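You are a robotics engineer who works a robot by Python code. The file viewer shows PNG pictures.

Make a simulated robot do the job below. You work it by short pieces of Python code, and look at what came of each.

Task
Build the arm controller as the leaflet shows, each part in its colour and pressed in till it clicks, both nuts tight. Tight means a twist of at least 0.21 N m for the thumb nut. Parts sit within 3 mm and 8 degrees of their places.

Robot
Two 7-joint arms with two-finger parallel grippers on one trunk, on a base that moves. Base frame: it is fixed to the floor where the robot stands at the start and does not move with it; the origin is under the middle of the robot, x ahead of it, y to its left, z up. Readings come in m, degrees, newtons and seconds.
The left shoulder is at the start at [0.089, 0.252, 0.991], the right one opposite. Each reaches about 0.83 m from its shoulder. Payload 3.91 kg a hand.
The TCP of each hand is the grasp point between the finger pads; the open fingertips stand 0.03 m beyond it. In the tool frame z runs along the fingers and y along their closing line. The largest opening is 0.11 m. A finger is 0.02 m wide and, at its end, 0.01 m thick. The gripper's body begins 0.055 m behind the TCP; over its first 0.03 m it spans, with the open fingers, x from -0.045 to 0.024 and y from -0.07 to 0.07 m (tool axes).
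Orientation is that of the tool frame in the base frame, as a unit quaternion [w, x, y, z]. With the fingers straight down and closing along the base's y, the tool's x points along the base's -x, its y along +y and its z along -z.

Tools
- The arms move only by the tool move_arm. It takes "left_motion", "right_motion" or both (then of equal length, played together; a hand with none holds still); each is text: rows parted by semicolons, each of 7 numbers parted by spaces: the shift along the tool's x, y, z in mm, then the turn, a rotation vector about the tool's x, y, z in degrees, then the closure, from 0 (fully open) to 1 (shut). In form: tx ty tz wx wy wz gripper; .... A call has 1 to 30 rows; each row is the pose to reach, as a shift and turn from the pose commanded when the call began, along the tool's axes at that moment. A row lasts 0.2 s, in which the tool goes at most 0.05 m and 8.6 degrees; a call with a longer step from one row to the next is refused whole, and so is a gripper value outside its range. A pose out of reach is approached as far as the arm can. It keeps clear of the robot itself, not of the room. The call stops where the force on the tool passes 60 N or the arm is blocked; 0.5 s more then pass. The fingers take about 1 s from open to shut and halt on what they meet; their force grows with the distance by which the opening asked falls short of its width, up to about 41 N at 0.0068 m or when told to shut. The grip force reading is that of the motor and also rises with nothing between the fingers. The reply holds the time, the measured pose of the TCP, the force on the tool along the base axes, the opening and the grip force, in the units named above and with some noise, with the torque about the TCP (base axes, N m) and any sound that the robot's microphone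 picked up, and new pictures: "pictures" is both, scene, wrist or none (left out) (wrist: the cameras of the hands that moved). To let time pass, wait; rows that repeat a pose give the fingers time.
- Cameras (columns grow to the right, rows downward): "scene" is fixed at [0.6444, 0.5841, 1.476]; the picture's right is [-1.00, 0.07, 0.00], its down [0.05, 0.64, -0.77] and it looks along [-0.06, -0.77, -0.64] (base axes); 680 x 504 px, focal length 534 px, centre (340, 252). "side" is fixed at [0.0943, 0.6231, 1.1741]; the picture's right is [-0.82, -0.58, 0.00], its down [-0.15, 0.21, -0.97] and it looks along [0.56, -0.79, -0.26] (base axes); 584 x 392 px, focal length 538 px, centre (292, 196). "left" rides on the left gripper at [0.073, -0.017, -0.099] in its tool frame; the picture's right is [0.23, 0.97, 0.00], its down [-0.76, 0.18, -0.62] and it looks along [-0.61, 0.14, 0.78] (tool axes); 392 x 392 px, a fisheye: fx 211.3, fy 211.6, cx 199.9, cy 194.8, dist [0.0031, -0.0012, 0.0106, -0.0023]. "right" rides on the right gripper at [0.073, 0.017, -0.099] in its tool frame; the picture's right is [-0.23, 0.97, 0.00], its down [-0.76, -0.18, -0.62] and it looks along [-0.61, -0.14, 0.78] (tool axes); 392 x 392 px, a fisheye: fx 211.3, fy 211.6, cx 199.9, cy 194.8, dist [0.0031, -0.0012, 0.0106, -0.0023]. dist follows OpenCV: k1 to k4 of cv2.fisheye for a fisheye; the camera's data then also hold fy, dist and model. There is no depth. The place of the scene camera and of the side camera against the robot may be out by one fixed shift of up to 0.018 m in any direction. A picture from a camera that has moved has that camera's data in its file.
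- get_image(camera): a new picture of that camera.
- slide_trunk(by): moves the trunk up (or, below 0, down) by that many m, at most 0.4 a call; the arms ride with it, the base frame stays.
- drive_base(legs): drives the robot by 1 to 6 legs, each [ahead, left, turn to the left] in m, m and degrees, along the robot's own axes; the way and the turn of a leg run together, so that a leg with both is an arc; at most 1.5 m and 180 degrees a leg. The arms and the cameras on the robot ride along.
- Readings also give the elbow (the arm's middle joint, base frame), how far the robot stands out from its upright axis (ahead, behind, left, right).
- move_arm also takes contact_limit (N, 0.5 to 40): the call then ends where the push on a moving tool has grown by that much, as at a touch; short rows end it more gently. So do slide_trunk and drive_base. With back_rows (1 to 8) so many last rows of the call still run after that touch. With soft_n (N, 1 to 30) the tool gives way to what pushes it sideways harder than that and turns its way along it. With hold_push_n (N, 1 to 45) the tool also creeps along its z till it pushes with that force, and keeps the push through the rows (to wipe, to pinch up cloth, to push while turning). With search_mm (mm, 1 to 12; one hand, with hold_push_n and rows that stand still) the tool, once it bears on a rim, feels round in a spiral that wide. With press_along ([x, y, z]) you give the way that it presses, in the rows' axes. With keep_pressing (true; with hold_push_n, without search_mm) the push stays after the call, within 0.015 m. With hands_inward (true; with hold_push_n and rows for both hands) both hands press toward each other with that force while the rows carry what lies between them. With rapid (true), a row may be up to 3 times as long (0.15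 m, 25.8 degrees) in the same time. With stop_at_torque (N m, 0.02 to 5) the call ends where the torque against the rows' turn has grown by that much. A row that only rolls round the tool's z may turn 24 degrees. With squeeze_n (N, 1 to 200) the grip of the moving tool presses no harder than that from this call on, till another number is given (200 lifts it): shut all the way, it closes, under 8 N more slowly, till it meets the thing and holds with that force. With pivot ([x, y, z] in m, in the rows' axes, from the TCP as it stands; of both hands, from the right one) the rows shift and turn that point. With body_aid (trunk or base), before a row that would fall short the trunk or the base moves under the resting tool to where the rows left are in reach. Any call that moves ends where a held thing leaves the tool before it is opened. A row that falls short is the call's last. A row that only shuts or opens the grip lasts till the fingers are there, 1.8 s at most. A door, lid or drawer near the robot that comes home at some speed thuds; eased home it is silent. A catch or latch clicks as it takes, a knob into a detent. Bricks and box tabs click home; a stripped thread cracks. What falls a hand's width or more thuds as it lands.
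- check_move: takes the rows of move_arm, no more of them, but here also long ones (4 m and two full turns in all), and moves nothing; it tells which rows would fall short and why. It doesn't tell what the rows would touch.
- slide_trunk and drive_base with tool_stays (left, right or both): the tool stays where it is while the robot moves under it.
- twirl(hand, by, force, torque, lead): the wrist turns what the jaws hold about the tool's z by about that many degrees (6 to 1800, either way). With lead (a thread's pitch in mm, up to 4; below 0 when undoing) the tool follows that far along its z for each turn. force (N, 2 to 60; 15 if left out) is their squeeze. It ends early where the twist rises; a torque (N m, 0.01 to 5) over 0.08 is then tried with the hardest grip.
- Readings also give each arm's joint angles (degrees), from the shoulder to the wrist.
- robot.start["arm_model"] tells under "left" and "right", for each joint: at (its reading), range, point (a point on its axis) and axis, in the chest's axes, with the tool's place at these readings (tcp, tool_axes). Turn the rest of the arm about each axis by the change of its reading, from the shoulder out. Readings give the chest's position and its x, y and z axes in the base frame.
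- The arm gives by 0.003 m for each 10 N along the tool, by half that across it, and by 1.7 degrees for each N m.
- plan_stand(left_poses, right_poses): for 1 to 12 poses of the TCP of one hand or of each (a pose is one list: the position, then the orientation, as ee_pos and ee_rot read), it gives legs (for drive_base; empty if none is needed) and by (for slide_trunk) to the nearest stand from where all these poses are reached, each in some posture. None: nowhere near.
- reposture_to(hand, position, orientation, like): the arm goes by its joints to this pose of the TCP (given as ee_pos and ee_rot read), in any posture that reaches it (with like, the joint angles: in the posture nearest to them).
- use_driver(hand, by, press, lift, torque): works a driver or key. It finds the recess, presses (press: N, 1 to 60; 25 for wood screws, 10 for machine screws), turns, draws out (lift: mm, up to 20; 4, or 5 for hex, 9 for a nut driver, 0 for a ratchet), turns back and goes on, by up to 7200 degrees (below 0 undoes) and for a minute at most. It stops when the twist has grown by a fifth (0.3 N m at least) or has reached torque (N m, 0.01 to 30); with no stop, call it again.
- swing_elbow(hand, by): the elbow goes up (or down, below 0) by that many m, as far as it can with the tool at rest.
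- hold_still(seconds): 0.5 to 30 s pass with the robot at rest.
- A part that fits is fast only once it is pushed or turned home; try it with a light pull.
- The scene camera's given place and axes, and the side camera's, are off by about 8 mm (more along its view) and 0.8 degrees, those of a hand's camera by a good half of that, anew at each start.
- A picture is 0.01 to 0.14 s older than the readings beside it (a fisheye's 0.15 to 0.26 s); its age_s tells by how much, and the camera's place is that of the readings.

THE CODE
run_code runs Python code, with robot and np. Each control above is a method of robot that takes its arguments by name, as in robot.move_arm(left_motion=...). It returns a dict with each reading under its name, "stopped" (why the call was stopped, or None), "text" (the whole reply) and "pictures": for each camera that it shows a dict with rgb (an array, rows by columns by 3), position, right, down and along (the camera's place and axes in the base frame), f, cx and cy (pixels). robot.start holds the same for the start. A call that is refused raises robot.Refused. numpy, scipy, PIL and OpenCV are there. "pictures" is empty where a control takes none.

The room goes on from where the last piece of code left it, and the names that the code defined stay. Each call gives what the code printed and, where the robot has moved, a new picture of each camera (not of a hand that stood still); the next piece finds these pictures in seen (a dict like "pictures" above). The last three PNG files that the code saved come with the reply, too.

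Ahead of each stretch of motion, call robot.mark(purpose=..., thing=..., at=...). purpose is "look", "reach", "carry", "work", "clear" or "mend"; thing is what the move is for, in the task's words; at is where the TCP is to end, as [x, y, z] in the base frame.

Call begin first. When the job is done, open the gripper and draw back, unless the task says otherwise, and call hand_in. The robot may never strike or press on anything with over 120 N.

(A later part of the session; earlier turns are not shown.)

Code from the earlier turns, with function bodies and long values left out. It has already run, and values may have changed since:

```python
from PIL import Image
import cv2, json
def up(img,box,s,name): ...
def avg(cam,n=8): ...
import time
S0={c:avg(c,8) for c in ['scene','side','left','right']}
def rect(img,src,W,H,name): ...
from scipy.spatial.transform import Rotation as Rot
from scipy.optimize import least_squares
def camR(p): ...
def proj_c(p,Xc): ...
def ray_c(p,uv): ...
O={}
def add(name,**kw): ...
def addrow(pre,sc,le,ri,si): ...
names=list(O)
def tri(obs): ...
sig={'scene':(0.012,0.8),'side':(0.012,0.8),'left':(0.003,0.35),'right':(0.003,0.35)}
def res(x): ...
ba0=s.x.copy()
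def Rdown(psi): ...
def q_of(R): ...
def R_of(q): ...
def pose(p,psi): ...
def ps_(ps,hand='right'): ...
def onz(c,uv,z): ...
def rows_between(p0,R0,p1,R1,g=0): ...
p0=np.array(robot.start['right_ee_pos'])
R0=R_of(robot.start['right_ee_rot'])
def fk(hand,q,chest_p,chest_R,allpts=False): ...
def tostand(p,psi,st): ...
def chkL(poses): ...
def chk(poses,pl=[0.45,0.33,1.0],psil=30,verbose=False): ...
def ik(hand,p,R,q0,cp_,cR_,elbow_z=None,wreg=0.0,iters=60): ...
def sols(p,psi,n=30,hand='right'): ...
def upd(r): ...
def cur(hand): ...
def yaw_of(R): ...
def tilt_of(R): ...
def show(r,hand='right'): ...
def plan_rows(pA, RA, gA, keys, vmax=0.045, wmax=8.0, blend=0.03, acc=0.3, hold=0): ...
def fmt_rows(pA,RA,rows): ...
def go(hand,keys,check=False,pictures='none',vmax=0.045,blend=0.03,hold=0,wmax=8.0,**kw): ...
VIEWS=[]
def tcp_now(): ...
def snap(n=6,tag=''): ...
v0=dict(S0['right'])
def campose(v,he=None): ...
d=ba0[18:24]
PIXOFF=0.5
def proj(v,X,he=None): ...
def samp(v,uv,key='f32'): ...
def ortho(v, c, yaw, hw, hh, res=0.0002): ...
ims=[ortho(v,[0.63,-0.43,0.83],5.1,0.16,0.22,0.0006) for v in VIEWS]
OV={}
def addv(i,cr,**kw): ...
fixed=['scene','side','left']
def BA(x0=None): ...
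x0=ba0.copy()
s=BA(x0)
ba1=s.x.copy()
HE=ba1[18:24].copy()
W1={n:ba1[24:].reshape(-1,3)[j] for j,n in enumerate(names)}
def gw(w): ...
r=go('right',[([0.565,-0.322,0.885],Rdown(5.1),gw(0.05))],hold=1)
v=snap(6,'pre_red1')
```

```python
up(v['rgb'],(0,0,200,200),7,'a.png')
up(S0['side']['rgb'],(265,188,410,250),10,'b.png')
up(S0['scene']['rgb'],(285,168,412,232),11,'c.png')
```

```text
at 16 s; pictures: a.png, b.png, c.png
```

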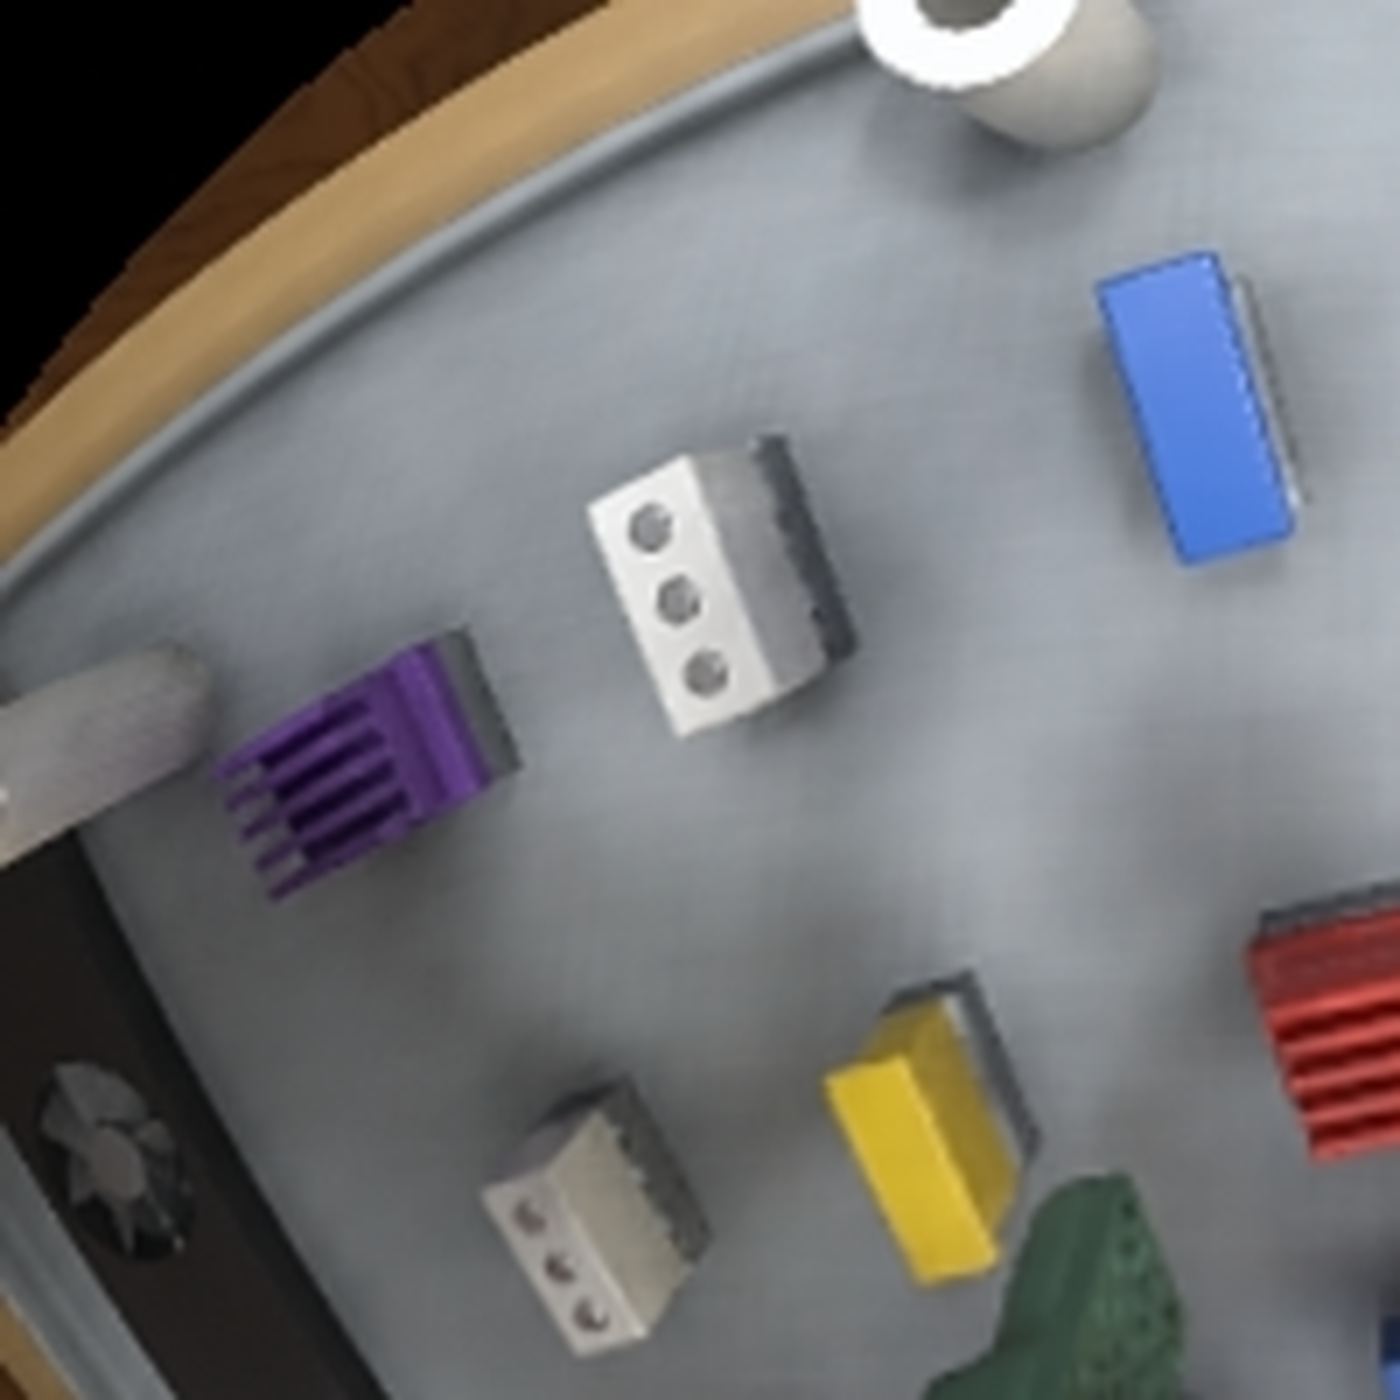

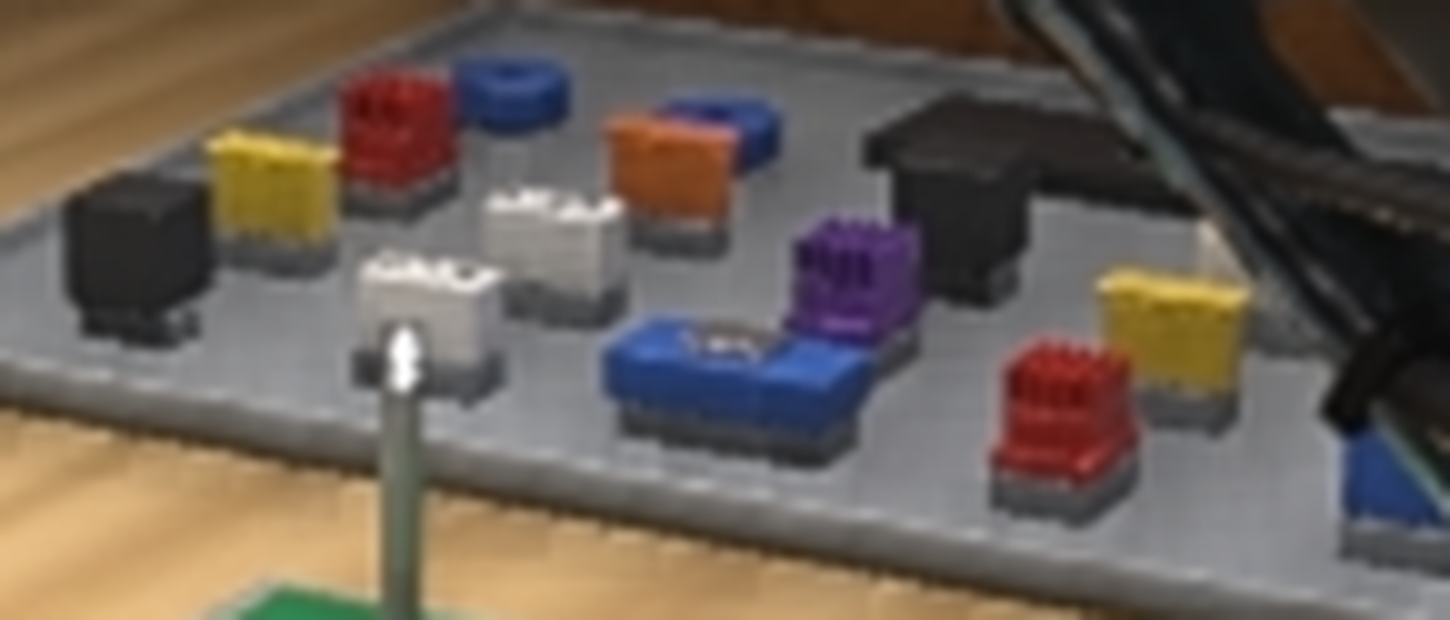

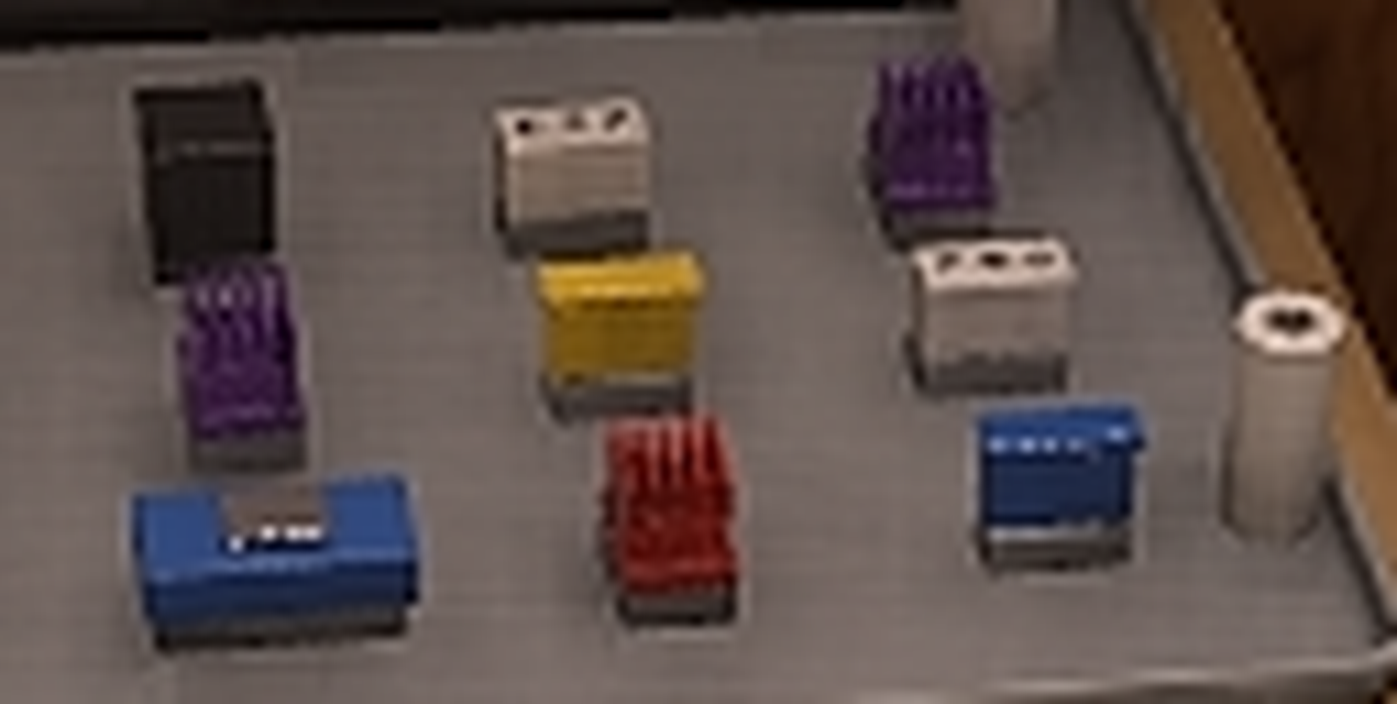

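```python
from scipy.ndimage import gaussian_filter
def Rz(a): 
    c,s=np.cos(np.radians(a)),np.sin(np.radians(a)); return np.array([[c,-s,0],[s,c,0],[0,0,1.]])
# box: (cx,cy,lx,ly,z0,z1,group) in mm, part frame (x along tray x)
DIM={'fuse':dict(px=26,py=9,ph=8,bx=27,by=8,cx=29,cy=11,ch=3,H=28),
     'term':dict(px=28,py=12,ph=8,bx=28,by=12.5,H=25),
     'relay':dict(px=18,py=12,ph=8,bx=22,by=22,H=33),
     'ctrl':dict(px=46,py=16,ph=8,bx=50,by=24,H=18,cx=19,cy=15,ch=2),
     'drv':dict(px=18,py=24,ph=8,bx=20,by=27,bh=4,sx=19,sy=20,fz=17,ft=1.6,H=28)}
def boxes(t,D=None):
    d=D or DIM[t]
    if t=='fuse': return [(0,0,d['px'],d['py'],0,d['ph'],0),(0,0,d['bx'],d['by'],d['ph'],d['H']-d['ch'],1),(0,0,d['cx'],d['cy'],d['H']-d['ch'],d['H'],2)]
    if t in('term','relay'): return [(0,0,d['px'],d['py'],0,d['ph'],0),(0,0,d['bx'],d['by'],d['ph'],d['H'],1)]
    if t=='ctrl': return [(0,0,d['px'],d['py'],0,d['ph'],0),(0,0,d['bx'],d['by'],d['ph'],d['H'],1),(0,0,d['cx'],d['cy'],d['H'],d['H']+d['ch'],2)]
    if t=='drv':
        b=[(0,0,d['px'],d['py'],0,d['ph'],0),(0,0,d['bx'],d['by'],d['ph'],d['ph']+d['bh'],1),(0,0,d['sx'],d['sy'],d['ph']+d['bh'],d['fz'],2)]
        for i in range(5): b.append(((i-2)*(d['sx']-d['ft'])/4,0,d['ft'],d['sy'],d['fz'],d['H'],3+(i in(0,4))))
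        return b
    if t=='sock':
        w=d['w'];a=d['ix'];b=d['iy'];h=d['h']
        return [((a+w)/2,0,w,b,0,h,0),(-(a+w)/2,0,w,b,0,h,0),(0,(b+w)/2,a+2*w,w,0,h,0),(0,-(b+w)/2,a+2*w,w,0,h,0)]
_C=np.array([[i,j,k] for i in(-1,1) for j in(-1,1) for k in(0,1)],float)
_F={'+x':([4,6,7,5],(1,0,0)),'-x':([0,2,3,1],(-1,0,0)),'+y':([2,6,7,3],(0,1,0)),'-y':([0,4,5,1],(0,-1,0)),'+z':([1,5,7,3],(0,0,1))}
def polys(cam,bx,pos,R):
    # cam=(intr,t,Rc); returns list of (key, uv quad) in drawing order
    intr,t,Rc=cam; tl=R.T@(t-pos)*1000; out=[]
    order=sorted(bx,key=lambda b:(b[4],-np.hypot(b[0]-tl[0],b[1]-tl[1])))
    for b in order:
        L=np.c_[b[0]+_C[:,0]*b[2]/2,b[1]+_C[:,1]*b[3]/2,b[4]+_C[:,2]*(b[5]-b[4])]
        uv=proj_c(intr,((L/1000)@R.T+pos-t)@Rc)
        for k,(idx,n) in _F.items():
            if np.dot(tl-L[idx[0]],n)>0:
                key=(b[6],k)
                if k!='+z' and len(bx)==4: key=(b[6],k,bool(np.dot(n[:2],b[:2])>0))
                out.append((key,uv[idx]))
    return out
SS=8
def cover(pl,box,keys,sig_=0.6):
    x0,y0,x1,y1=box; lab=np.zeros(((y1-y0)*SS,(x1-x0)*SS),np.uint8)
    for key,q in pl:
        if key not in keys: continue
        pts=np.round(((q-[x0,y0])*SS-0.5)*16).astype(np.int32)
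        cv2.fillConvexPoly(lab,pts,keys.index(key)+1,lineType=8,shift=4)
    A=[]
    for k in range(len(keys)+1):
        m=cv2.resize((lab==k).astype(np.float32),(x1-x0,y1-y0),interpolation=cv2.INTER_AREA)
        A.append(cv2.GaussianBlur(m,(5,5),sig_))
    return np.stack(A,-1)
def camof(v,he=None):
    if 'fixedcam' in v: return (v,)+v['fixedcam']
    t,R=campose(v,he)
    if 'dpose' in v: t=t+v['dpose'][:3]; R=Rot.from_rotvec(v['dpose'][3:]).as_matrix()@R
    return (v,t,R)
CT_p=np.array([0.073,0.0193,-0.0996]); CT_R=Rot.from_matrix([w['tR'].T@w['cR'] for w in VIEWS]).mean().as_matrix()
def handmask(v):
    m=np.zeros((392,392),np.uint8)
    if 'fixedcam' in v: return np.zeros(v['rgb'].shape[:2],bool)
    t=CT_p+CT_R@HE[:3]; R=CT_R@Rot.from_rotvec(HE[3:]).as_matrix(); w=v['width']/2
    for sgn in(1,-1):
        for (z0,z1,th,hw) in[(0.0,0.031,0.013,0.0105),(-0.056,0.004,0.02,0.012)]:
            P=np.array([[x,sgn*y,z] for x in(-hw,0,hw) for y in(w-0.0003,w+th) for z in np.linspace(z0,z1,4)])
            cv2.fillConvexPoly(m,cv2.convexHull(np.round(proj_c(v,(P-t)@R)-0.5).astype(np.int32)),1)
    cv2.fillPoly(m,[np.array([[0,258],[60,258],[130,252],[210,244],[280,231],[345,218],[392,300],[392,392],[0,392]],np.int32)],1)
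    yy,xx=np.mgrid[:392,:392]; m[np.hypot(xx-199.9,yy-194.8)>232]=1
    return cv2.dilate(m,np.ones((3,3),np.uint8))>0
class Patch:
    def __init__(s,v,pl,margin=3,extra=None):
        s.v=v; allq=np.vstack([q for k,q in pl]); H,Wd=v['rgb'].shape[:2]
        x0,y0=np.floor(allq.min(0)).astype(int)-margin-2; x1,y1=np.ceil(allq.max(0)).astype(int)+margin+2
        s.ok=False
        if x1<5 or y1<5 or x0>Wd-5 or y0>H-5 or x1-x0>260 or y1-y0>260: return
        s.box=(max(x0,0),max(y0,0),min(x1,Wd),min(y1,H)); s.keys=list(dict.fromkeys(k for k,q in pl))
        x0,y0,x1,y1=s.box; A=cover(pl,s.box,s.keys)
        if 'hm' not in v: v['hm']=handmask(v)
        sil=(A[...,0]<0.5); m=cv2.dilate(sil.astype(np.uint8),cv2.getStructuringElement(cv2.MORPH_ELLIPSE,(2*margin+1,)*2))>0
        hm=v['hm'][y0:y1,x0:x1]
        if extra is not None: hm=hm|extra[y0:y1,x0:x1]
        full=cv2.contourArea(cv2.convexHull(allq.astype(np.float32)))
        s.vis=(sil&~hm).sum()/max(full,1); s.m=m&~hm; s.I=v['f32'][y0:y1,x0:x1][s.m].astype(float)
        yy,xx=np.mgrid[y0:y1,x0:x1]; s.u=((xx-xx.mean())/(x1-x0))[s.m]; s.w=((yy-yy.mean())/(y1-y0))[s.m]
        s.W=np.ones(len(s.I)); s.ok=s.m.sum()>30
    def res(s,pl,reweight=False,img=False):
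        A=cover(pl,s.box,s.keys)[s.m]; b=A[:,:1]
        M=np.hstack([A,b*np.c_[s.u,s.w,s.u*s.w,s.u**2,s.w**2]]); Mw=M*s.W[:,None]
        c=np.linalg.solve(Mw.T@Mw+1e-3*np.eye(M.shape[1]),Mw.T@(s.I*s.W[:,None])); r=s.I-M@c
        if reweight:
            e=np.linalg.norm(r,axis=1); s.W=1/np.sqrt(1+(e/25)**2)
        if img:
            o=np.zeros(s.m.shape+(3,));o[s.m]=M@c; return o
        return (r*s.W[:,None]).ravel()
def gn(fun,x0,steps,iters=8,prior=None,patches=None):
    x=np.array(x0,float); steps=np.array(steps,float)
    for it in range(iters):
        r=fun(x,True); J=np.array([(fun(x+np.eye(len(x))[i]*steps[i],False)-fun(x-np.eye(len(x))[i]*steps[i],False))/2 for i in range(len(x))]).T
        Hh=J.T@J; g=J.T@r
        if prior is not None:
            w=(steps/prior)**2*400; Hh=Hh+np.diag(w); g=g+w*(x-x0)/steps
        d=-np.linalg.solve(Hh+1e-3*np.diag(np.diag(Hh))+1e-6*np.eye(len(x)),g); d=np.clip(d,-4,4); x=x+d*steps
        if np.abs(d).max()<0.05: break
    return x,np.sqrt(np.mean(fun(x,False)**2))
def fit2d(v,t,pos,R,D=None,extra=None,minvis=0.6,iters=10):
    cam=camof(v); pl=polys(cam,boxes(t,D),pos,R); sh=np.zeros(2)
    for rep in range(2):
        P=Patch(v,[(k,q+sh) for k,q in pl],extra=extra)
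        if not P.ok or P.vis<minvis: return None
        sh,e=gn(lambda x,rw:P.res([(k,q+x) for k,q in pl],rw),sh,[0.3,0.3],iters)
    return sh,e,P.vis
def overlay(v,items,box,s=6):
    x0,y0,x1,y1=box; im=cv2.resize(v['rgb'][y0:y1,x0:x1],None,fx=s,fy=s,interpolation=cv2.INTER_CUBIC)
    for pl in items:
        for k,q in pl: cv2.polylines(im,[np.round(((q-[x0,y0])*s-0.5)*8).astype(np.int32)],True,(0,255,255),1,cv2.LINE_AA,3)
    return im
TYPE={'fuseB':'fuse','fuseY1':'fuse','fuseY2':'fuse','fuseO':'fuse','term1':'term','term2':'term','term3':'term','term4':'term','rel1':'relay','rel2':'relay','ctrl':'ctrl','red1':'drv','red2':'drv','pur1':'drv','pur2':'drv'}
ZT=0.803
PP={n:np.r_[W1[n][:2],ZT] for n in TYPE}; PY={n:5.1 for n in TYPE}
t=time.time()
for i in (3,4):
    for n in TYPE:
        f=fit2d(VIEWS[i],TYPE[n],PP[n],Rz(PY[n]))
        if f: print(i,n,f[0].round(2),round(f[1],1),round(f[2],2))
print(time.time()-t)
v=VIEWS[4]
im=overlay(v,[polys(camof(v),boxes(TYPE[n]),PP[n],Rz(PY[n])) for n in TYPE],(20,20,300,260),5)
im[cv2.resize(v['hm'][20:260,20:300].astype(np.uint8),None,fx=5,fy=5,interpolation=0)>0,0]+=40
Image.fromarray(im).save('a.png')
```

```text
3 fuseB [ 0.25 -0.24] 6.7 1.02
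3 fuseY1 [-0.23  0.06] 6.5 0.99
3 fuseO [-0.68  0.11] 7.0 0.97
3 term1 [-0.19 -0.72] 7.9 1.01
3 term2 [-0.38  0.8 ] 7.7 1.01
3 term3 [-0.5  -0.44] 7.6 1.0
3 term4 [-0.33 -0.53] 7.7 1.01
3 rel2 [-1.2  -0.63] 6.5 1.0
3 ctrl [ 0.25 -0.34] 7.2 1.0
3 red1 [-0.68  0.3 ] 8.6 0.98
3 pur1 [-0.98  0.46] 7.5 0.97
3 pur2 [-0.39 -0.24] 6.6 0.96
4 fuseB [3.32 1.49] 6.9 1.0
4 fuseY1 [ 2.32 -1.34] 6.4 0.78
4 term2 [3.55 0.68] 8.9 1.01
4 term4 [ 2.29 -1.2 ] 7.1 1.0
4 ctrl [ 0.51 -1.42] 7.4 0.99
4 red1 [ 0.54 -0.53] 7.9 0.98
4 pur2 [0.36 1.13] 6.6 0.88
2.2506351470947266
at 16 s; pictures: a.png
```

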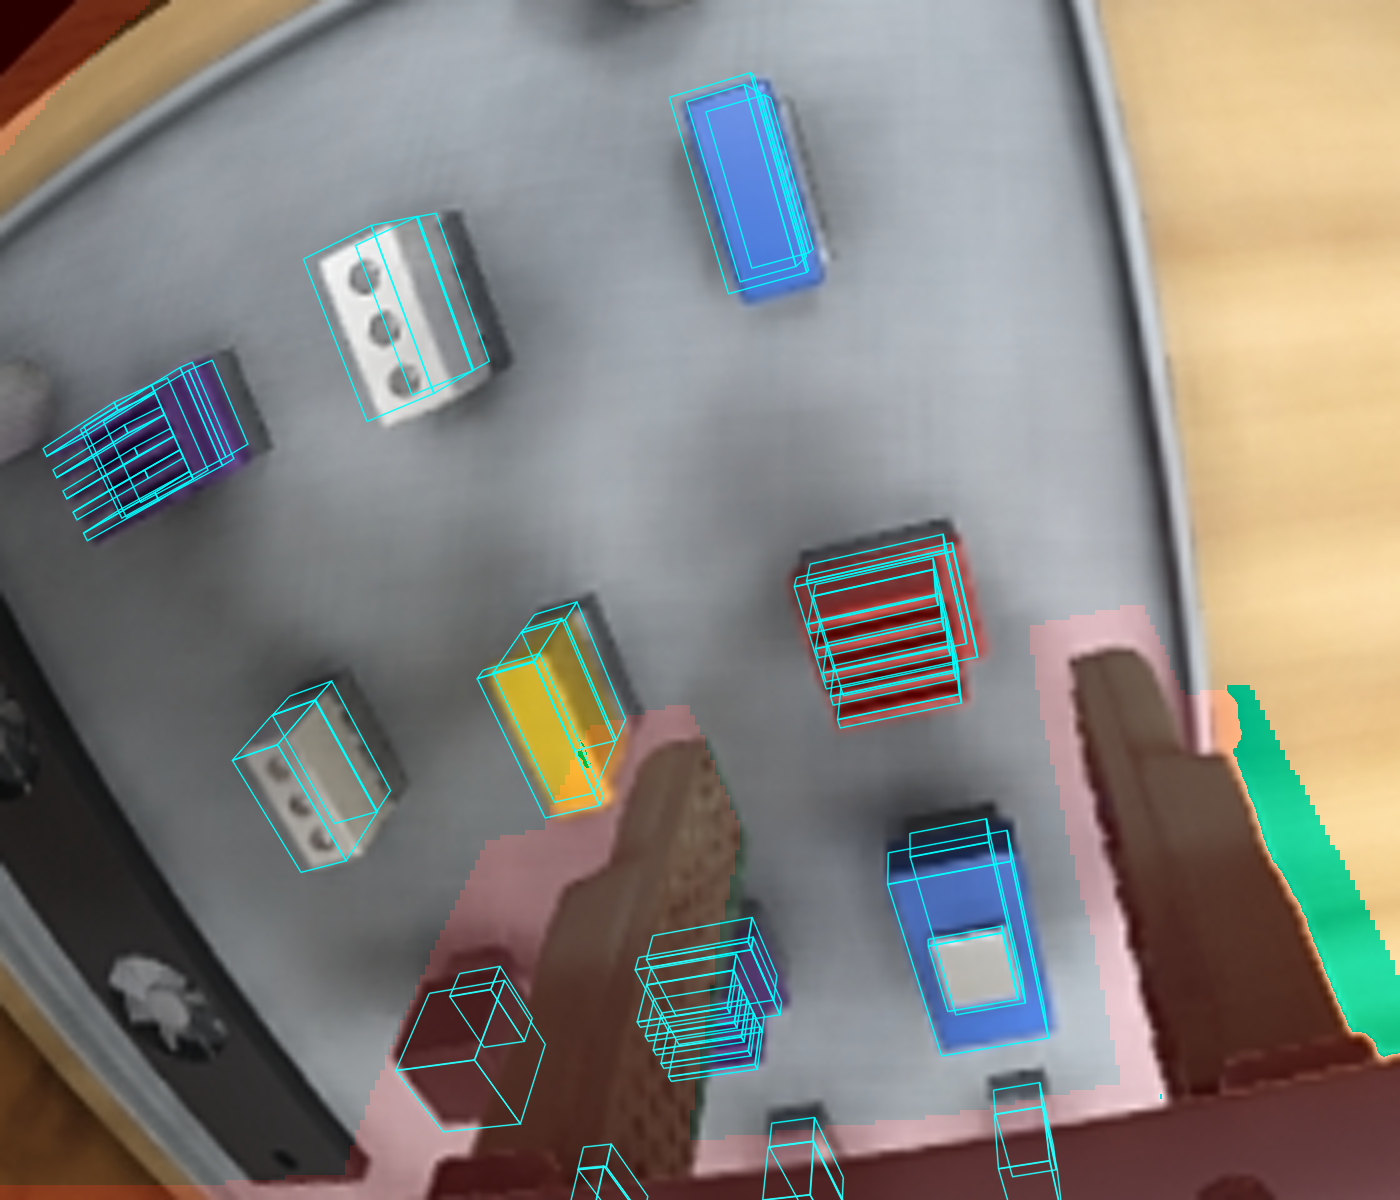

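```python
FV={}
for i,c in enumerate(fixed[:2]):
    d=ba1[6*i:6*i+6]; w=dict(S0[c]); w['fixedcam']=(S0[c]['position']+d[:3],Rot.from_rotvec(d[3:]).as_matrix()@camR(S0[c])); w['tag']=c; FV[c]=w
def fitdims(t,items,free):
    D=dict(DIM[t]); sh=[]; its=[]
    for v,n in items:
        f=fit2d(v,t,PP[n],Rz(PY[n]),D,minvis=0.7)
        if f: its.append((v,n)); sh.append(f[0])
    for it in range(7):
        Hs=np.zeros((len(free),)*2); gs=np.zeros(len(free)); back=[]; tot=[]
        for (v,n),s_ in zip(its,sh):
            cam=camof(v); mk=lambda D_,s__:[(k,q+s__) for k,q in polys(cam,boxes(t,D_),PP[n],Rz(PY[n]))]
            P=Patch(v,mk(D,s_),margin=4); P.res(mk(D,s_),True); r=P.res(mk(D,s_)); tot.append(np.sqrt(np.mean(r**2)))
            Js=np.array([(P.res(mk(D,s_+e))-P.res(mk(D,s_-e)))/0.6 for e in np.eye(2)*0.3]).T
            Jd=np.array([(P.res(mk({**D,k:D[k]+0.4},s_))-P.res(mk({**D,k:D[k]-0.4},s_)))/0.8 for k in free]).T
            Hi=np.linalg.inv(Js.T@Js); B=Hi@Js.T@Jd; b=Hi@Js.T@r
            Hs+=Jd.T@Jd-Jd.T@Js@B; gs+=Jd.T@r-Jd.T@Js@b; back.append((B,b))
        d=-np.linalg.solve(Hs+300*np.eye(len(free)),gs); d=np.clip(d,-1.5,1.5)
        for k,dd in zip(free,d): D[k]+=dd
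        sh=[s_-np.clip(b+B@d,-1,1) for s_,(B,b) in zip(sh,back)]
    DIM[t]=D; print(t,{k:round(float(a),1) for k,a in D.items()},np.round(tot,1))
    return its,sh
def items_of(t,vs): 
    o=[(v,n) for v in vs for n in TYPE if TYPE[n]==t]
    return o+[(FV['scene'],n) for n in ['ctrl','red1','fuseB','term1','term2','term4','fuseY1','rel1','pur2','fuseO'] if TYPE[n]==t]+[(FV['side'],n) for n in ['ctrl','red1','rel1','fuseY1'] if TYPE[n]==t]
t0=time.time()
DIM['fuse'].update(H=30);DIM['term'].update(H=27);DIM['drv'].update(H=31,fz=19);DIM['ctrl'].update(H=20);DIM['relay'].update(H=35);ZT=0.801
for n in PP: PP[n][2]=ZT
for t in ['fuse','term','relay','ctrl','drv']:
    fitdims(t,items_of(t,VIEWS[2:5]),[k for k in DIM[t] if k not in('ft',)])
print(time.time()-t0)
```

```text
fuse {'px': 27.5, 'py': 11.3, 'ph': 8.6, 'bx': 28.4, 'by': 8.1, 'cx': 29.6, 'cy': 10.8, 'ch': 1.8, 'H': 29.5} [8.5 8.  7.  5.9 6.9 6.7 5.3 7.8 8.3 7.4 8.5]
term {'px': 29.5, 'py': 14.4, 'ph': 9.3, 'bx': 29.3, 'by': 13.8, 'H': 26.0} [6.  6.1 6.8 6.3 6.4 6.  7.8 6.3 8.1 8.5 8.6]
relay {'px': 22.8, 'py': 16.4, 'ph': 10.0, 'bx': 24.8, 'by': 25.2, 'H': 34.5} [4.7 7.  7.2]
ctrl {'px': 47.2, 'py': 19.1, 'ph': 10.1, 'bx': 51.3, 'by': 25.0, 'H': 20.3, 'cx': 20.1, 'cy': 15.4, 'ch': 3.2} [7.1 6.2 6.6 7.3 7.5]
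drv {'px': 21.5, 'py': 28.2, 'ph': 7.5, 'bx': 20.9, 'by': 29.2, 'bh': 5.6, 'sx': 19.6, 'sy': 21.6, 'fz': 17.5, 'ft': 1.6, 'H': 30.4} [7.8 5.4 6.1 7.4 6.  5.2 7.2 7.  8.1 8.4 7.2]
17.88851833343506
at 16 s; pictures: none, as the robot has not moved
```

```python
SOCK={}
for i in range(4):
    SOCK['T%d'%i]=(-75,-90+60*i,'sT');SOCK['F%d'%i]=(-35,-90+60*i,'sF');SOCK['D%d'%i]=(65,-72+48*i,'sD')
SOCK['M0']=(10,-80,'sR');SOCK['M1']=(10,0,'sC');SOCK['M2']=(10,80,'sR')
BRD=np.array([0.5304,-0.0296,0.8165,5.3])
for n in list(SOCK)+['S0b','S1b','S0t','S1t','Gfr','Gnr','Gnl','Gfl']: print(n,((Rz(BRD[3]).T@(W1[n]-BRD[:3]))*1000).round(1),end='; ')
DIM.update(sT=dict(ix=14,iy=29,w=3,h=8),sF=dict(ix=11,iy=27,w=3,h=8),sD=dict(ix=28,iy=21,w=3,h=8),sR=dict(ix=16,iy=22,w=3,h=8),sC=dict(ix=19,iy=47,w=3,h=8))
_boxes=boxes
def boxes(t,D=None):
    if t in('sT','sF','sD','sR','sC'): return _boxes('sock',D or DIM[t])
    return _boxes(t,D)
def sockpos(n,B=None):
    B=BRD if B is None else B
    return B[:3]+Rz(B[3])@np.array([SOCK[n][0],SOCK[n][1],0])/1000
d=ba1[12:18]; w=dict(S0['left']); w['fixedcam']=(S0['left']['position']+d[:3],Rot.from_rotvec(d[3:]).as_matrix()@camR(S0['left'])); w['tag']='left'; FV['left']=w
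for n in SOCK: PP[n]=sockpos(n); PY[n]=BRD[3]
print()
for t in ('sT','sF','sD','sR','sC'):
    fitdims(t,[(v,n) for v in (VIEWS[3],FV['scene'],FV['side'],FV['left']) for n in SOCK if SOCK[n][2]==t and not(n=='D3' and v['tag']=='scene')],['ix','iy','w','h'])
im=overlay(FV['side'],[polys(camof(FV['side']),boxes(SOCK[n][2]),PP[n],Rz(PY[n])) for n in SOCK],(225,240,390,330),8); Image.fromarray(im).save('a.png')
```

```text
T0 [-75.3 -90.3   8.4]; F0 [-35.1 -90.6   8.2]; D0 [ 65.2 -71.8   8.7]; T1 [-75.3 -30.    8.5]; F1 [-35.2 -30.4   8.7]; D1 [ 65.1 -23.9   8.7]; T2 [-75.5  29.2   8.4]; F2 [-35.4  29.5   8.5]; D2 [65.3 23.5  8.4]; T3 [-75.4  89.2   9.1]; F3 [-35.3  89.3   8.8]; D3 [65.4 71.3  8.5]; M0 [  9.9 -80.2   8.3]; M1 [ 9.8 -0.4  8. ]; M2 [ 9.9 79.7  8.5]; S0b [  66.2 -115.2    0.7]; S1b [ 66.4 117.3   3.5]; S0t [  65.8 -115.8   60.5]; S1t [ 65.3 112.9  61. ]; Gfr [ 101.2 -130.6    0. ]; Gnr [-100.3 -130.6   -0.7]; Gnl [-99.9 130.4   0.8]; Gfl [ 99.1 130.9   1.6]; 
sT {'ix': 9.0, 'iy': 24.3, 'w': 3.5, 'h': 8.5} [7.7 7.8 8.2 8.1 8.4 7.2 7.7 7.1]
sF {'ix': 6.9, 'iy': 24.0, 'w': 3.5, 'h': 8.2} [9.8 9.2 7.8 8.1 8.6 9.8 8.7 7.3 7.7 7.8 8.1 7.8]
sD {'ix': 22.9, 'iy': 14.7, 'w': 5.2, 'h': 5.6} [9.3 9.2 8.1 8.6 8.3 9.2 9.1 9. ]
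sR {'ix': 12.7, 'iy': 18.2, 'w': 3.2, 'h': 8.0} [10.   8.5  9.5  7.3  8.1 10.1]
sC {'ix': 13.0, 'iy': 39.4, 'w': 3.9, 'h': 8.5} [6.6]
at 16 s; pictures: a.png
```

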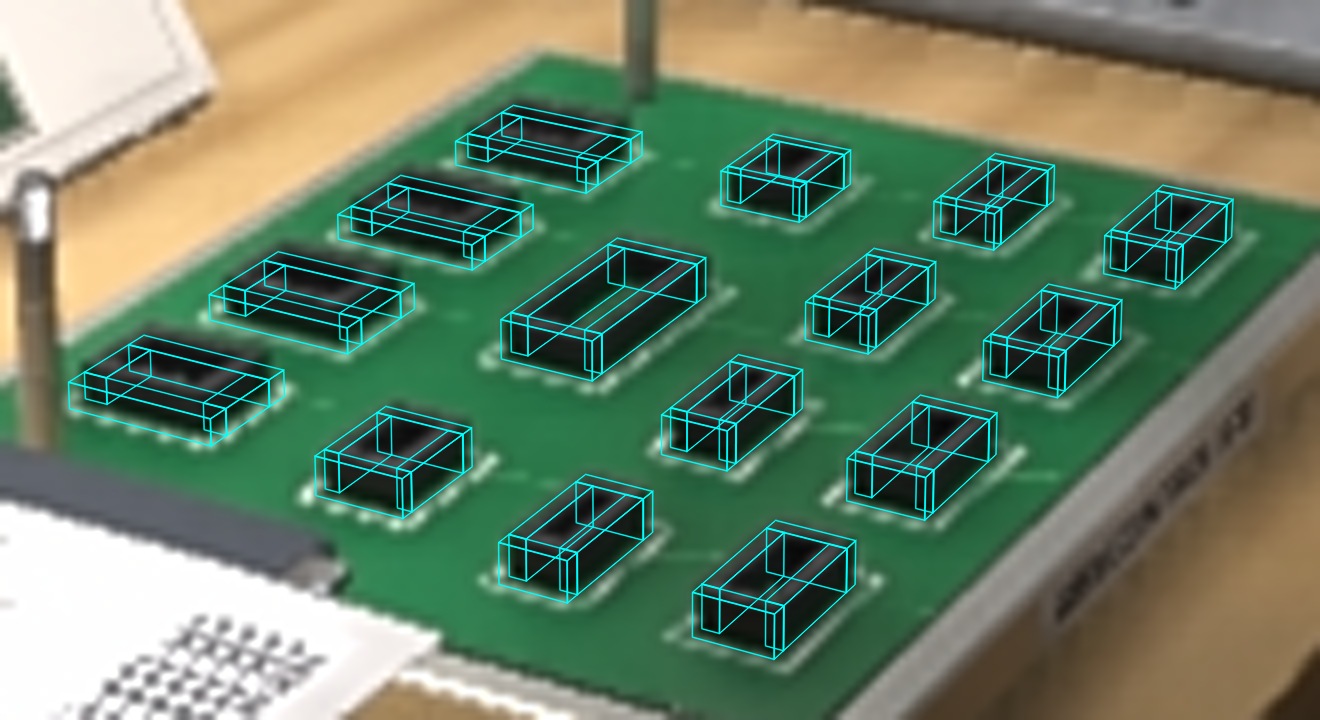

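```python
DIM['sD'].update(ix=23,iy=16,w=3.4,h=8.3)
OBS={}   # (view tag, name) -> (uv of reference point, sigma)
REFH={'fuse':0.024,'term':0.02,'relay':0.026,'ctrl':0.016,'drv':0.021}
def typ(n): return TYPE[n] if n in TYPE else SOCK[n][2]
def refpt(n,pos): return pos+np.array([0,0,REFH.get(typ(n),0.006)])
def projv(v,X,he=None):
    _,t,R=camof(v,he); return proj_c(v,(np.atleast_2d(X)-t)@R)
def observe(v,ns,extra=None,minvis=0.75,verbose=False):
    for n in ns:
        f=fit2d(v,typ(n),PP[n],Rz(PY[n]),minvis=minvis,extra=extra)
        if f and np.abs(f[0]).max()<7:
            OBS[(v['tag'],n)]=projv(v,refpt(n,PP[n]))[0]+f[0]
            if verbose: print(n,f[0].round(2),round(f[1],1),round(f[2],2),end=' | ')
t0=time.time()
for v in VIEWS: observe(v,list(TYPE)+list(SOCK))
observe(FV['scene'],[n for n in list(TYPE)+list(SOCK) if n not in('D3',)]); observe(FV['left'],list(SOCK)); observe(FV['side'],list(SOCK)+['ctrl','red1','rel1','fuseY1','term3','fuseY2'])
print(len(OBS),time.time()-t0)
PRE=('start','high','rep')
TN=list(TYPE)
def solve(sp=0.0006,sr=0.1,use_fixed=True,verbose=True,hesig=(0.004,0.5)):
    global HE,BRD,ZT
    vs=[v for v in VIEWS if any(k[0]==v['tag'] for k in OBS)]; fv=[c for c in FV] if use_fixed else []
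    nT=len(TN)
    ob={v['tag']:[(k[1],uv) for k,uv in OBS.items() if k[0]==v['tag']] for v in vs+[FV[c] for c in fv]}
    def un(x):
        return x[:6],x[6:10],x[10],x[11:14],x[14:14+2*nT].reshape(-1,2),x[14+2*nT:].reshape(-1,6)
    def res(x,detail=False):
        he,B,zt,bs,xy,dp=un(x); r=[he[:3]/hesig[0],he[3:]/np.radians(hesig[1]),bs/np.array([0.003,0.003,0.005])]; det={}
        B=np.r_[B[:3],np.degrees(B[3])]
        pos={n:np.r_[xy[i],zt] for i,n in enumerate(TN)}; pos.update({n:sockpos(n,B) for n in SOCK})
        r.append(((xy-np.array([PP[n][:2] for n in TN]))/0.02).ravel())
        for i,v in enumerate(vs+[FV[c] for c in fv]):
            if 'fixedcam' in v:
                c=v['tag']; t=S0[c]['position']+dp[i,:3]; R=Rot.from_rotvec(dp[i,3:]).as_matrix()@camR(S0[c])
                r+=[dp[i,:3]/(sig[c][0]*1.3),dp[i,3:]/np.radians(sig[c][1]*1.3)]; sg=0.25
            else:
                t,R=campose(v,he); t=t+dp[i,:3]; R=Rot.from_rotvec(dp[i,3:]).as_matrix()@R
                if v['tag'] in PRE: Q=Rot.from_rotvec([0,0,bs[2]]).as_matrix(); t=Q@t+[bs[0],bs[1],0]; R=Q@R
                r+=[dp[i,:3]/sp,dp[i,3:]/np.radians(sr)]; sg=0.25
            X=np.array([refpt(n,pos[n]) for n,uv in ob[v['tag']]]); e=proj_c(v,(X-t)@R)-np.array([uv for n,uv in ob[v['tag']]])
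            det[v['tag']]=(e,t,R); e=e/sg; nn=np.linalg.norm(e,axis=1,keepdims=True); r.append((e/(1+(nn/2.5)**2)**0.35).ravel())
        return det if detail else np.concatenate(r)
    x0=np.r_[HE,BRD[:3],np.radians(BRD[3]),ZT,0,0,0,np.array([PP[n][:2] for n in TN]).ravel(),np.zeros(6*(len(vs)+len(fv)))]
    for i,c in enumerate(fv):
        t,R=FV[c]['fixedcam']; j=14+2*nT+6*(len(vs)+i); x0[j:j+3]=t-S0[c]['position']; x0[j+3:j+6]=Rot.from_matrix(R@camR(S0[c]).T).as_rotvec()
    s=least_squares(res,x0,x_scale=0.001,max_nfev=15)
    he,B,zt,bs,xy,dp=un(s.x); det=res(s.x,True); cov=np.linalg.inv(s.jac.T@s.jac); sd=np.sqrt(np.diag(cov))
    HE=he.copy(); BRD=np.r_[B[:3],np.degrees(B[3])]; ZT=zt
    for i,n in enumerate(TN): PP[n]=np.r_[xy[i],zt]
    for n in SOCK: PP[n]=sockpos(n); PY[n]=BRD[3]
    for i,v in enumerate(vs+[FV[c] for c in fv]):
        e,t,R=det[v['tag']]
        if 'fixedcam' in v: v['fixedcam']=(t,R)
        else:
            t0_,R0_=campose(v); v['dpose']=np.r_[t-t0_,Rot.from_matrix(R@R0_.T).as_rotvec()]
        if verbose: print('%-10s n=%d rms %.2f'%(v['tag'],len(e),np.sqrt(np.mean(e**2))),(dp[i,:3]*1000).round(1),np.degrees(dp[i,3:]).round(2),[(n,ee.round(1).tolist()) for (n,_),ee in zip(ob[v['tag']],e) if np.abs(ee).max()>0.8])
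    print('HE',(HE[:3]*1000).round(2),np.degrees(HE[3:]).round(3),'sd',(sd[:3]*1000).round(2),np.degrees(sd[3:6]).round(2)); print('BRD',BRD,'sd',(sd[6:9]*1000).round(2),'ZT %.4f'%ZT,'baseshift',bs)
solve()
print({n:PP[n][:2].round(4).tolist() for n in TN})
```

```text
148 6.1901161670684814
start      n=24 rms 0.45 [ 0.1  0.  -0.2] [ 0.   -0.03  0.03] [('F0', [0.8, 0.8]), ('F2', [0.9, 0.7]), ('D2', [0.9, 0.8]), ('F3', [0.8, 0.7]), ('M2', [0.9, 0.9])]
high       n=28 rms 0.22 [-0.3 -0.1  0.5] [ 0.2   0.1  -0.17] []
rep        n=14 rms 0.23 [ 0.2  0.2 -0.3] [-0.09 -0.    0.11] [('fuseB', [0.6, 0.8])]
hoverA     n=18 rms 0.24 [ 0.7  0.6 -1.3] [-0.05 -0.03  0.04] [('M0', [0.2, 1.0])]
pre_red1   n=7 rms 0.82 [-0.7 -0.6  1.1] [-0.05 -0.02 -0.03] [('pur2', [2.6, -1.6])]
scene      n=28 rms 0.26 [ -3.4 -13.9  -5.2] [0.51 0.86 0.72] [('red2', [-0.0, 1.3]), ('M0', [-0.8, -0.0])]
side       n=21 rms 0.17 [-8.2  6.  -3.4] [ 0.09 -0.15  0.1 ] []
left       n=8 rms 0.36 [-0.8  2.7  7.9] [0.3  0.17 0.35] [('T3', [0.3, 0.9])]
HE [ 0.5  -4.07  6.9 ] [ 0.537 -0.448  0.46 ] sd [2.64 2.8  2.73] [0.11 0.18 0.22]
BRD [ 0.5308 -0.0331  0.8134  5.1007] sd [2.71 2.65 2.84] ZT 0.7966 baseshift [ 0.0016  0.0018 -0.0013]
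{'fuseB': [0.4888, -0.329], 'fuseY1': [0.569, -0.3822], 'fuseY2': [0.7925, -0.3622], 'fuseO': [0.7236, -0.4284], 'term1': [0.7122, -0.3089], 'term2': [0.4943, -0.389], 'term3': [0.7179, -0.3687], 'term4': [0.5745, -0.4421], 'rel1': [0.7873, -0.3028], 'rel2': [0.6487, -0.4351], 'ctrl': [0.6376, -0.3155], 'red1': [0.5633, -0.3225], 'red2': [0.7986, -0.4227], 'pur1': [0.6432, -0.3754], 'pur2': [0.4998, -0.4493]}
at 16 s; pictures: none, as the robot has not moved
```

```python
def gam(img,g=0.6): return (255*(np.clip(img,0,255)/255.)**g).astype(np.uint8)
def tile(lst,name,cols=2):
    h=max(i.shape[0] for i in lst); w=max(i.shape[1] for i in lst); rows=(len(lst)+cols-1)//cols
    o=np.zeros((rows*h,cols*w,3),np.uint8)
    for k,i in enumerate(lst): o[(k//cols)*h:(k//cols)*h+i.shape[0],(k%cols)*w:(k%cols)*w+i.shape[1]]=i
    Image.fromarray(o).save(name)
def zoom(img,box,s): 
    x0,y0,x1,y1=box; return cv2.resize(img[y0:y1,x0:x1],None,fx=s,fy=s,interpolation=cv2.INTER_CUBIC)
tile([zoom(gam(VIEWS[3]['f32']),(90,168,150,228),10),zoom(gam(VIEWS[3]['f32']),(265,132,325,192),10),zoom(gam(VIEWS[4]['f32']),(125,158,185,218),10),zoom(gam(VIEWS[4]['f32']),(220,140,280,200),10)],'a.png')
up(gam(VIEWS[4]['f32']),(100,140,310,275),6,'b.png')
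```

```text
at 16 s; pictures: a.png, b.png
```

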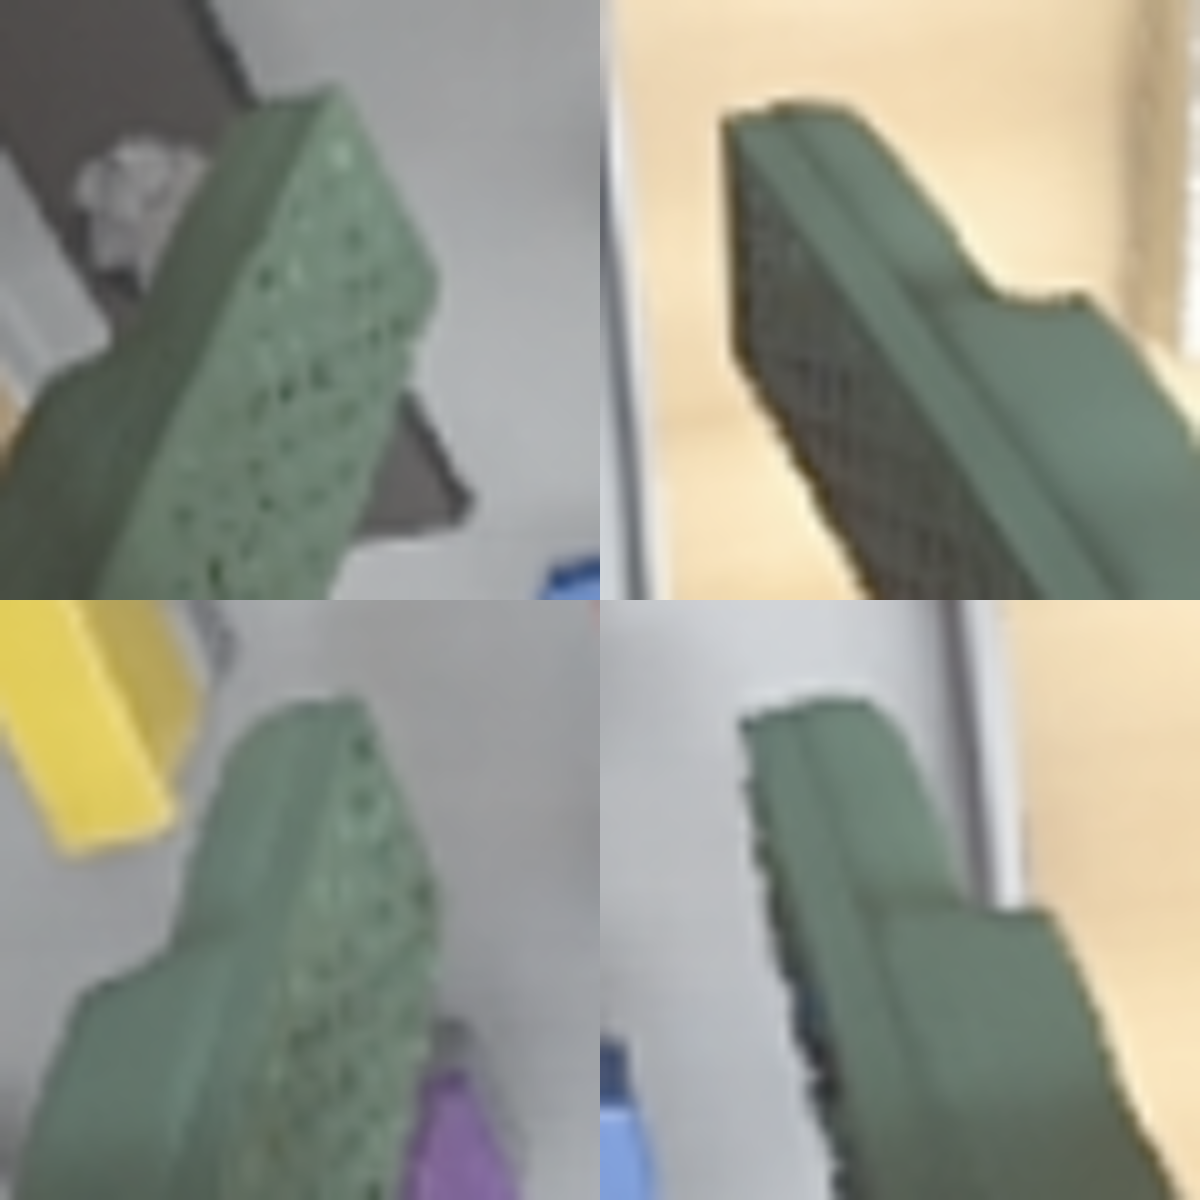

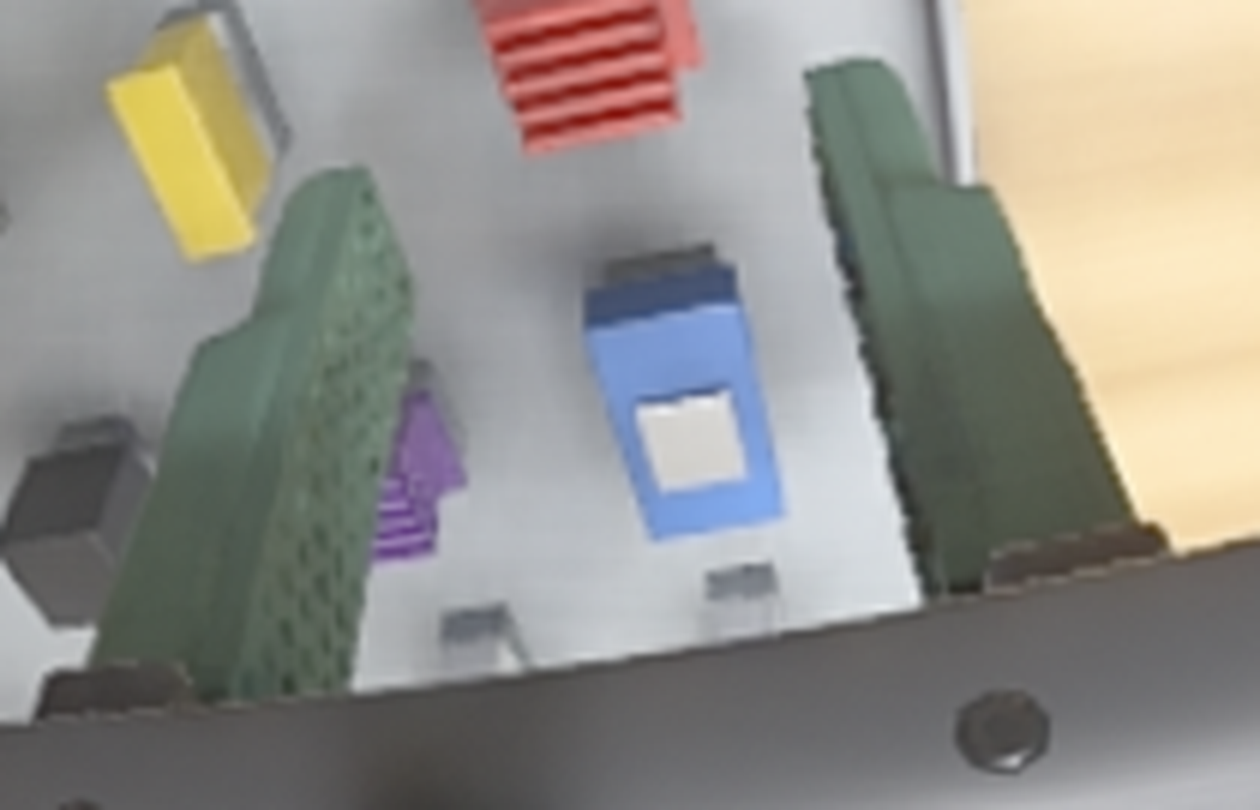

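```python
FO=[(0.1101,-1,1,(124.2,176.5)),(0.1101,-1,-1,(134.2,196.8)),(0.1101,1,1,(277.0,143.8)),(0.1101,1,-1,(278.2,167.8)),(0.0496,-1,1,(161.2,167.5)),(0.0496,-1,-1,(169.2,188.0)),(0.0496,1,1,(233.8,152.0))]
print(np.array([w['tR'].T@(w['cp']-w['tcp']) for w in VIEWS]).mean(0))
def fres(he,a,dw=0):
    t=CT_p+CT_R@he[:3]; R=CT_R@Rot.from_rotvec(he[3:]).as_matrix()
    P=np.array([[sx*a,sy*(w+dw)/2,0.03] for w,sy,sx,uv in FO])
    return (proj_c(VIEWS[0],(P-t)@R)-np.array([f[3] for f in FO])).ravel()
for sr in (0.01,0.2,2):
    s=least_squares(lambda x:np.r_[fres(x[:6],x[6],x[7])/0.3,(x[3:6]-HE[3:])/np.radians(sr),x[7]/0.0005],np.r_[HE,0.009,0],x_scale=0.001)
    print(s.x[:3]*1000,np.degrees(s.x[3:6]),s.x[6:],'cam in tool',CT_p+CT_R@s.x[:3],fres(s.x[:6],*s.x[6:]).round(1))
```

```text
[ 0.073   0.0194 -0.0997]
[-1.1431 -3.6922  2.1258] [ 0.5365 -0.4484  0.459 ] [0.0094 0.001 ] cam in tool [ 0.0748  0.0185 -0.0956] [-0.3  0.3 -0.2 -0.5 -0.   0.  -0.  -0.4  0.2 -0.   0.7  0.7 -0.3 -0.1]
[-1.0526 -3.6893  2.1437] [ 0.5402 -0.469   0.3648] [0.0095 0.001 ] cam in tool [ 0.0748  0.0186 -0.0956] [-0.3  0.2 -0.2 -0.6  0.   0.2 -0.  -0.3  0.2 -0.1  0.7  0.7 -0.3 -0.1]
[-0.1064 -1.9543  2.4316] [ 1.2251 -0.8052  0.2045] [0.0094 0.001 ] cam in tool [ 0.073   0.0192 -0.0965] [-0.2  0.1 -0.3 -0.6 -0.   0.2  0.1 -0.2  0.2 -0.1  0.6  0.7 -0.3 -0.1]
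at 16 s; pictures: none, as the robot has not moved
```

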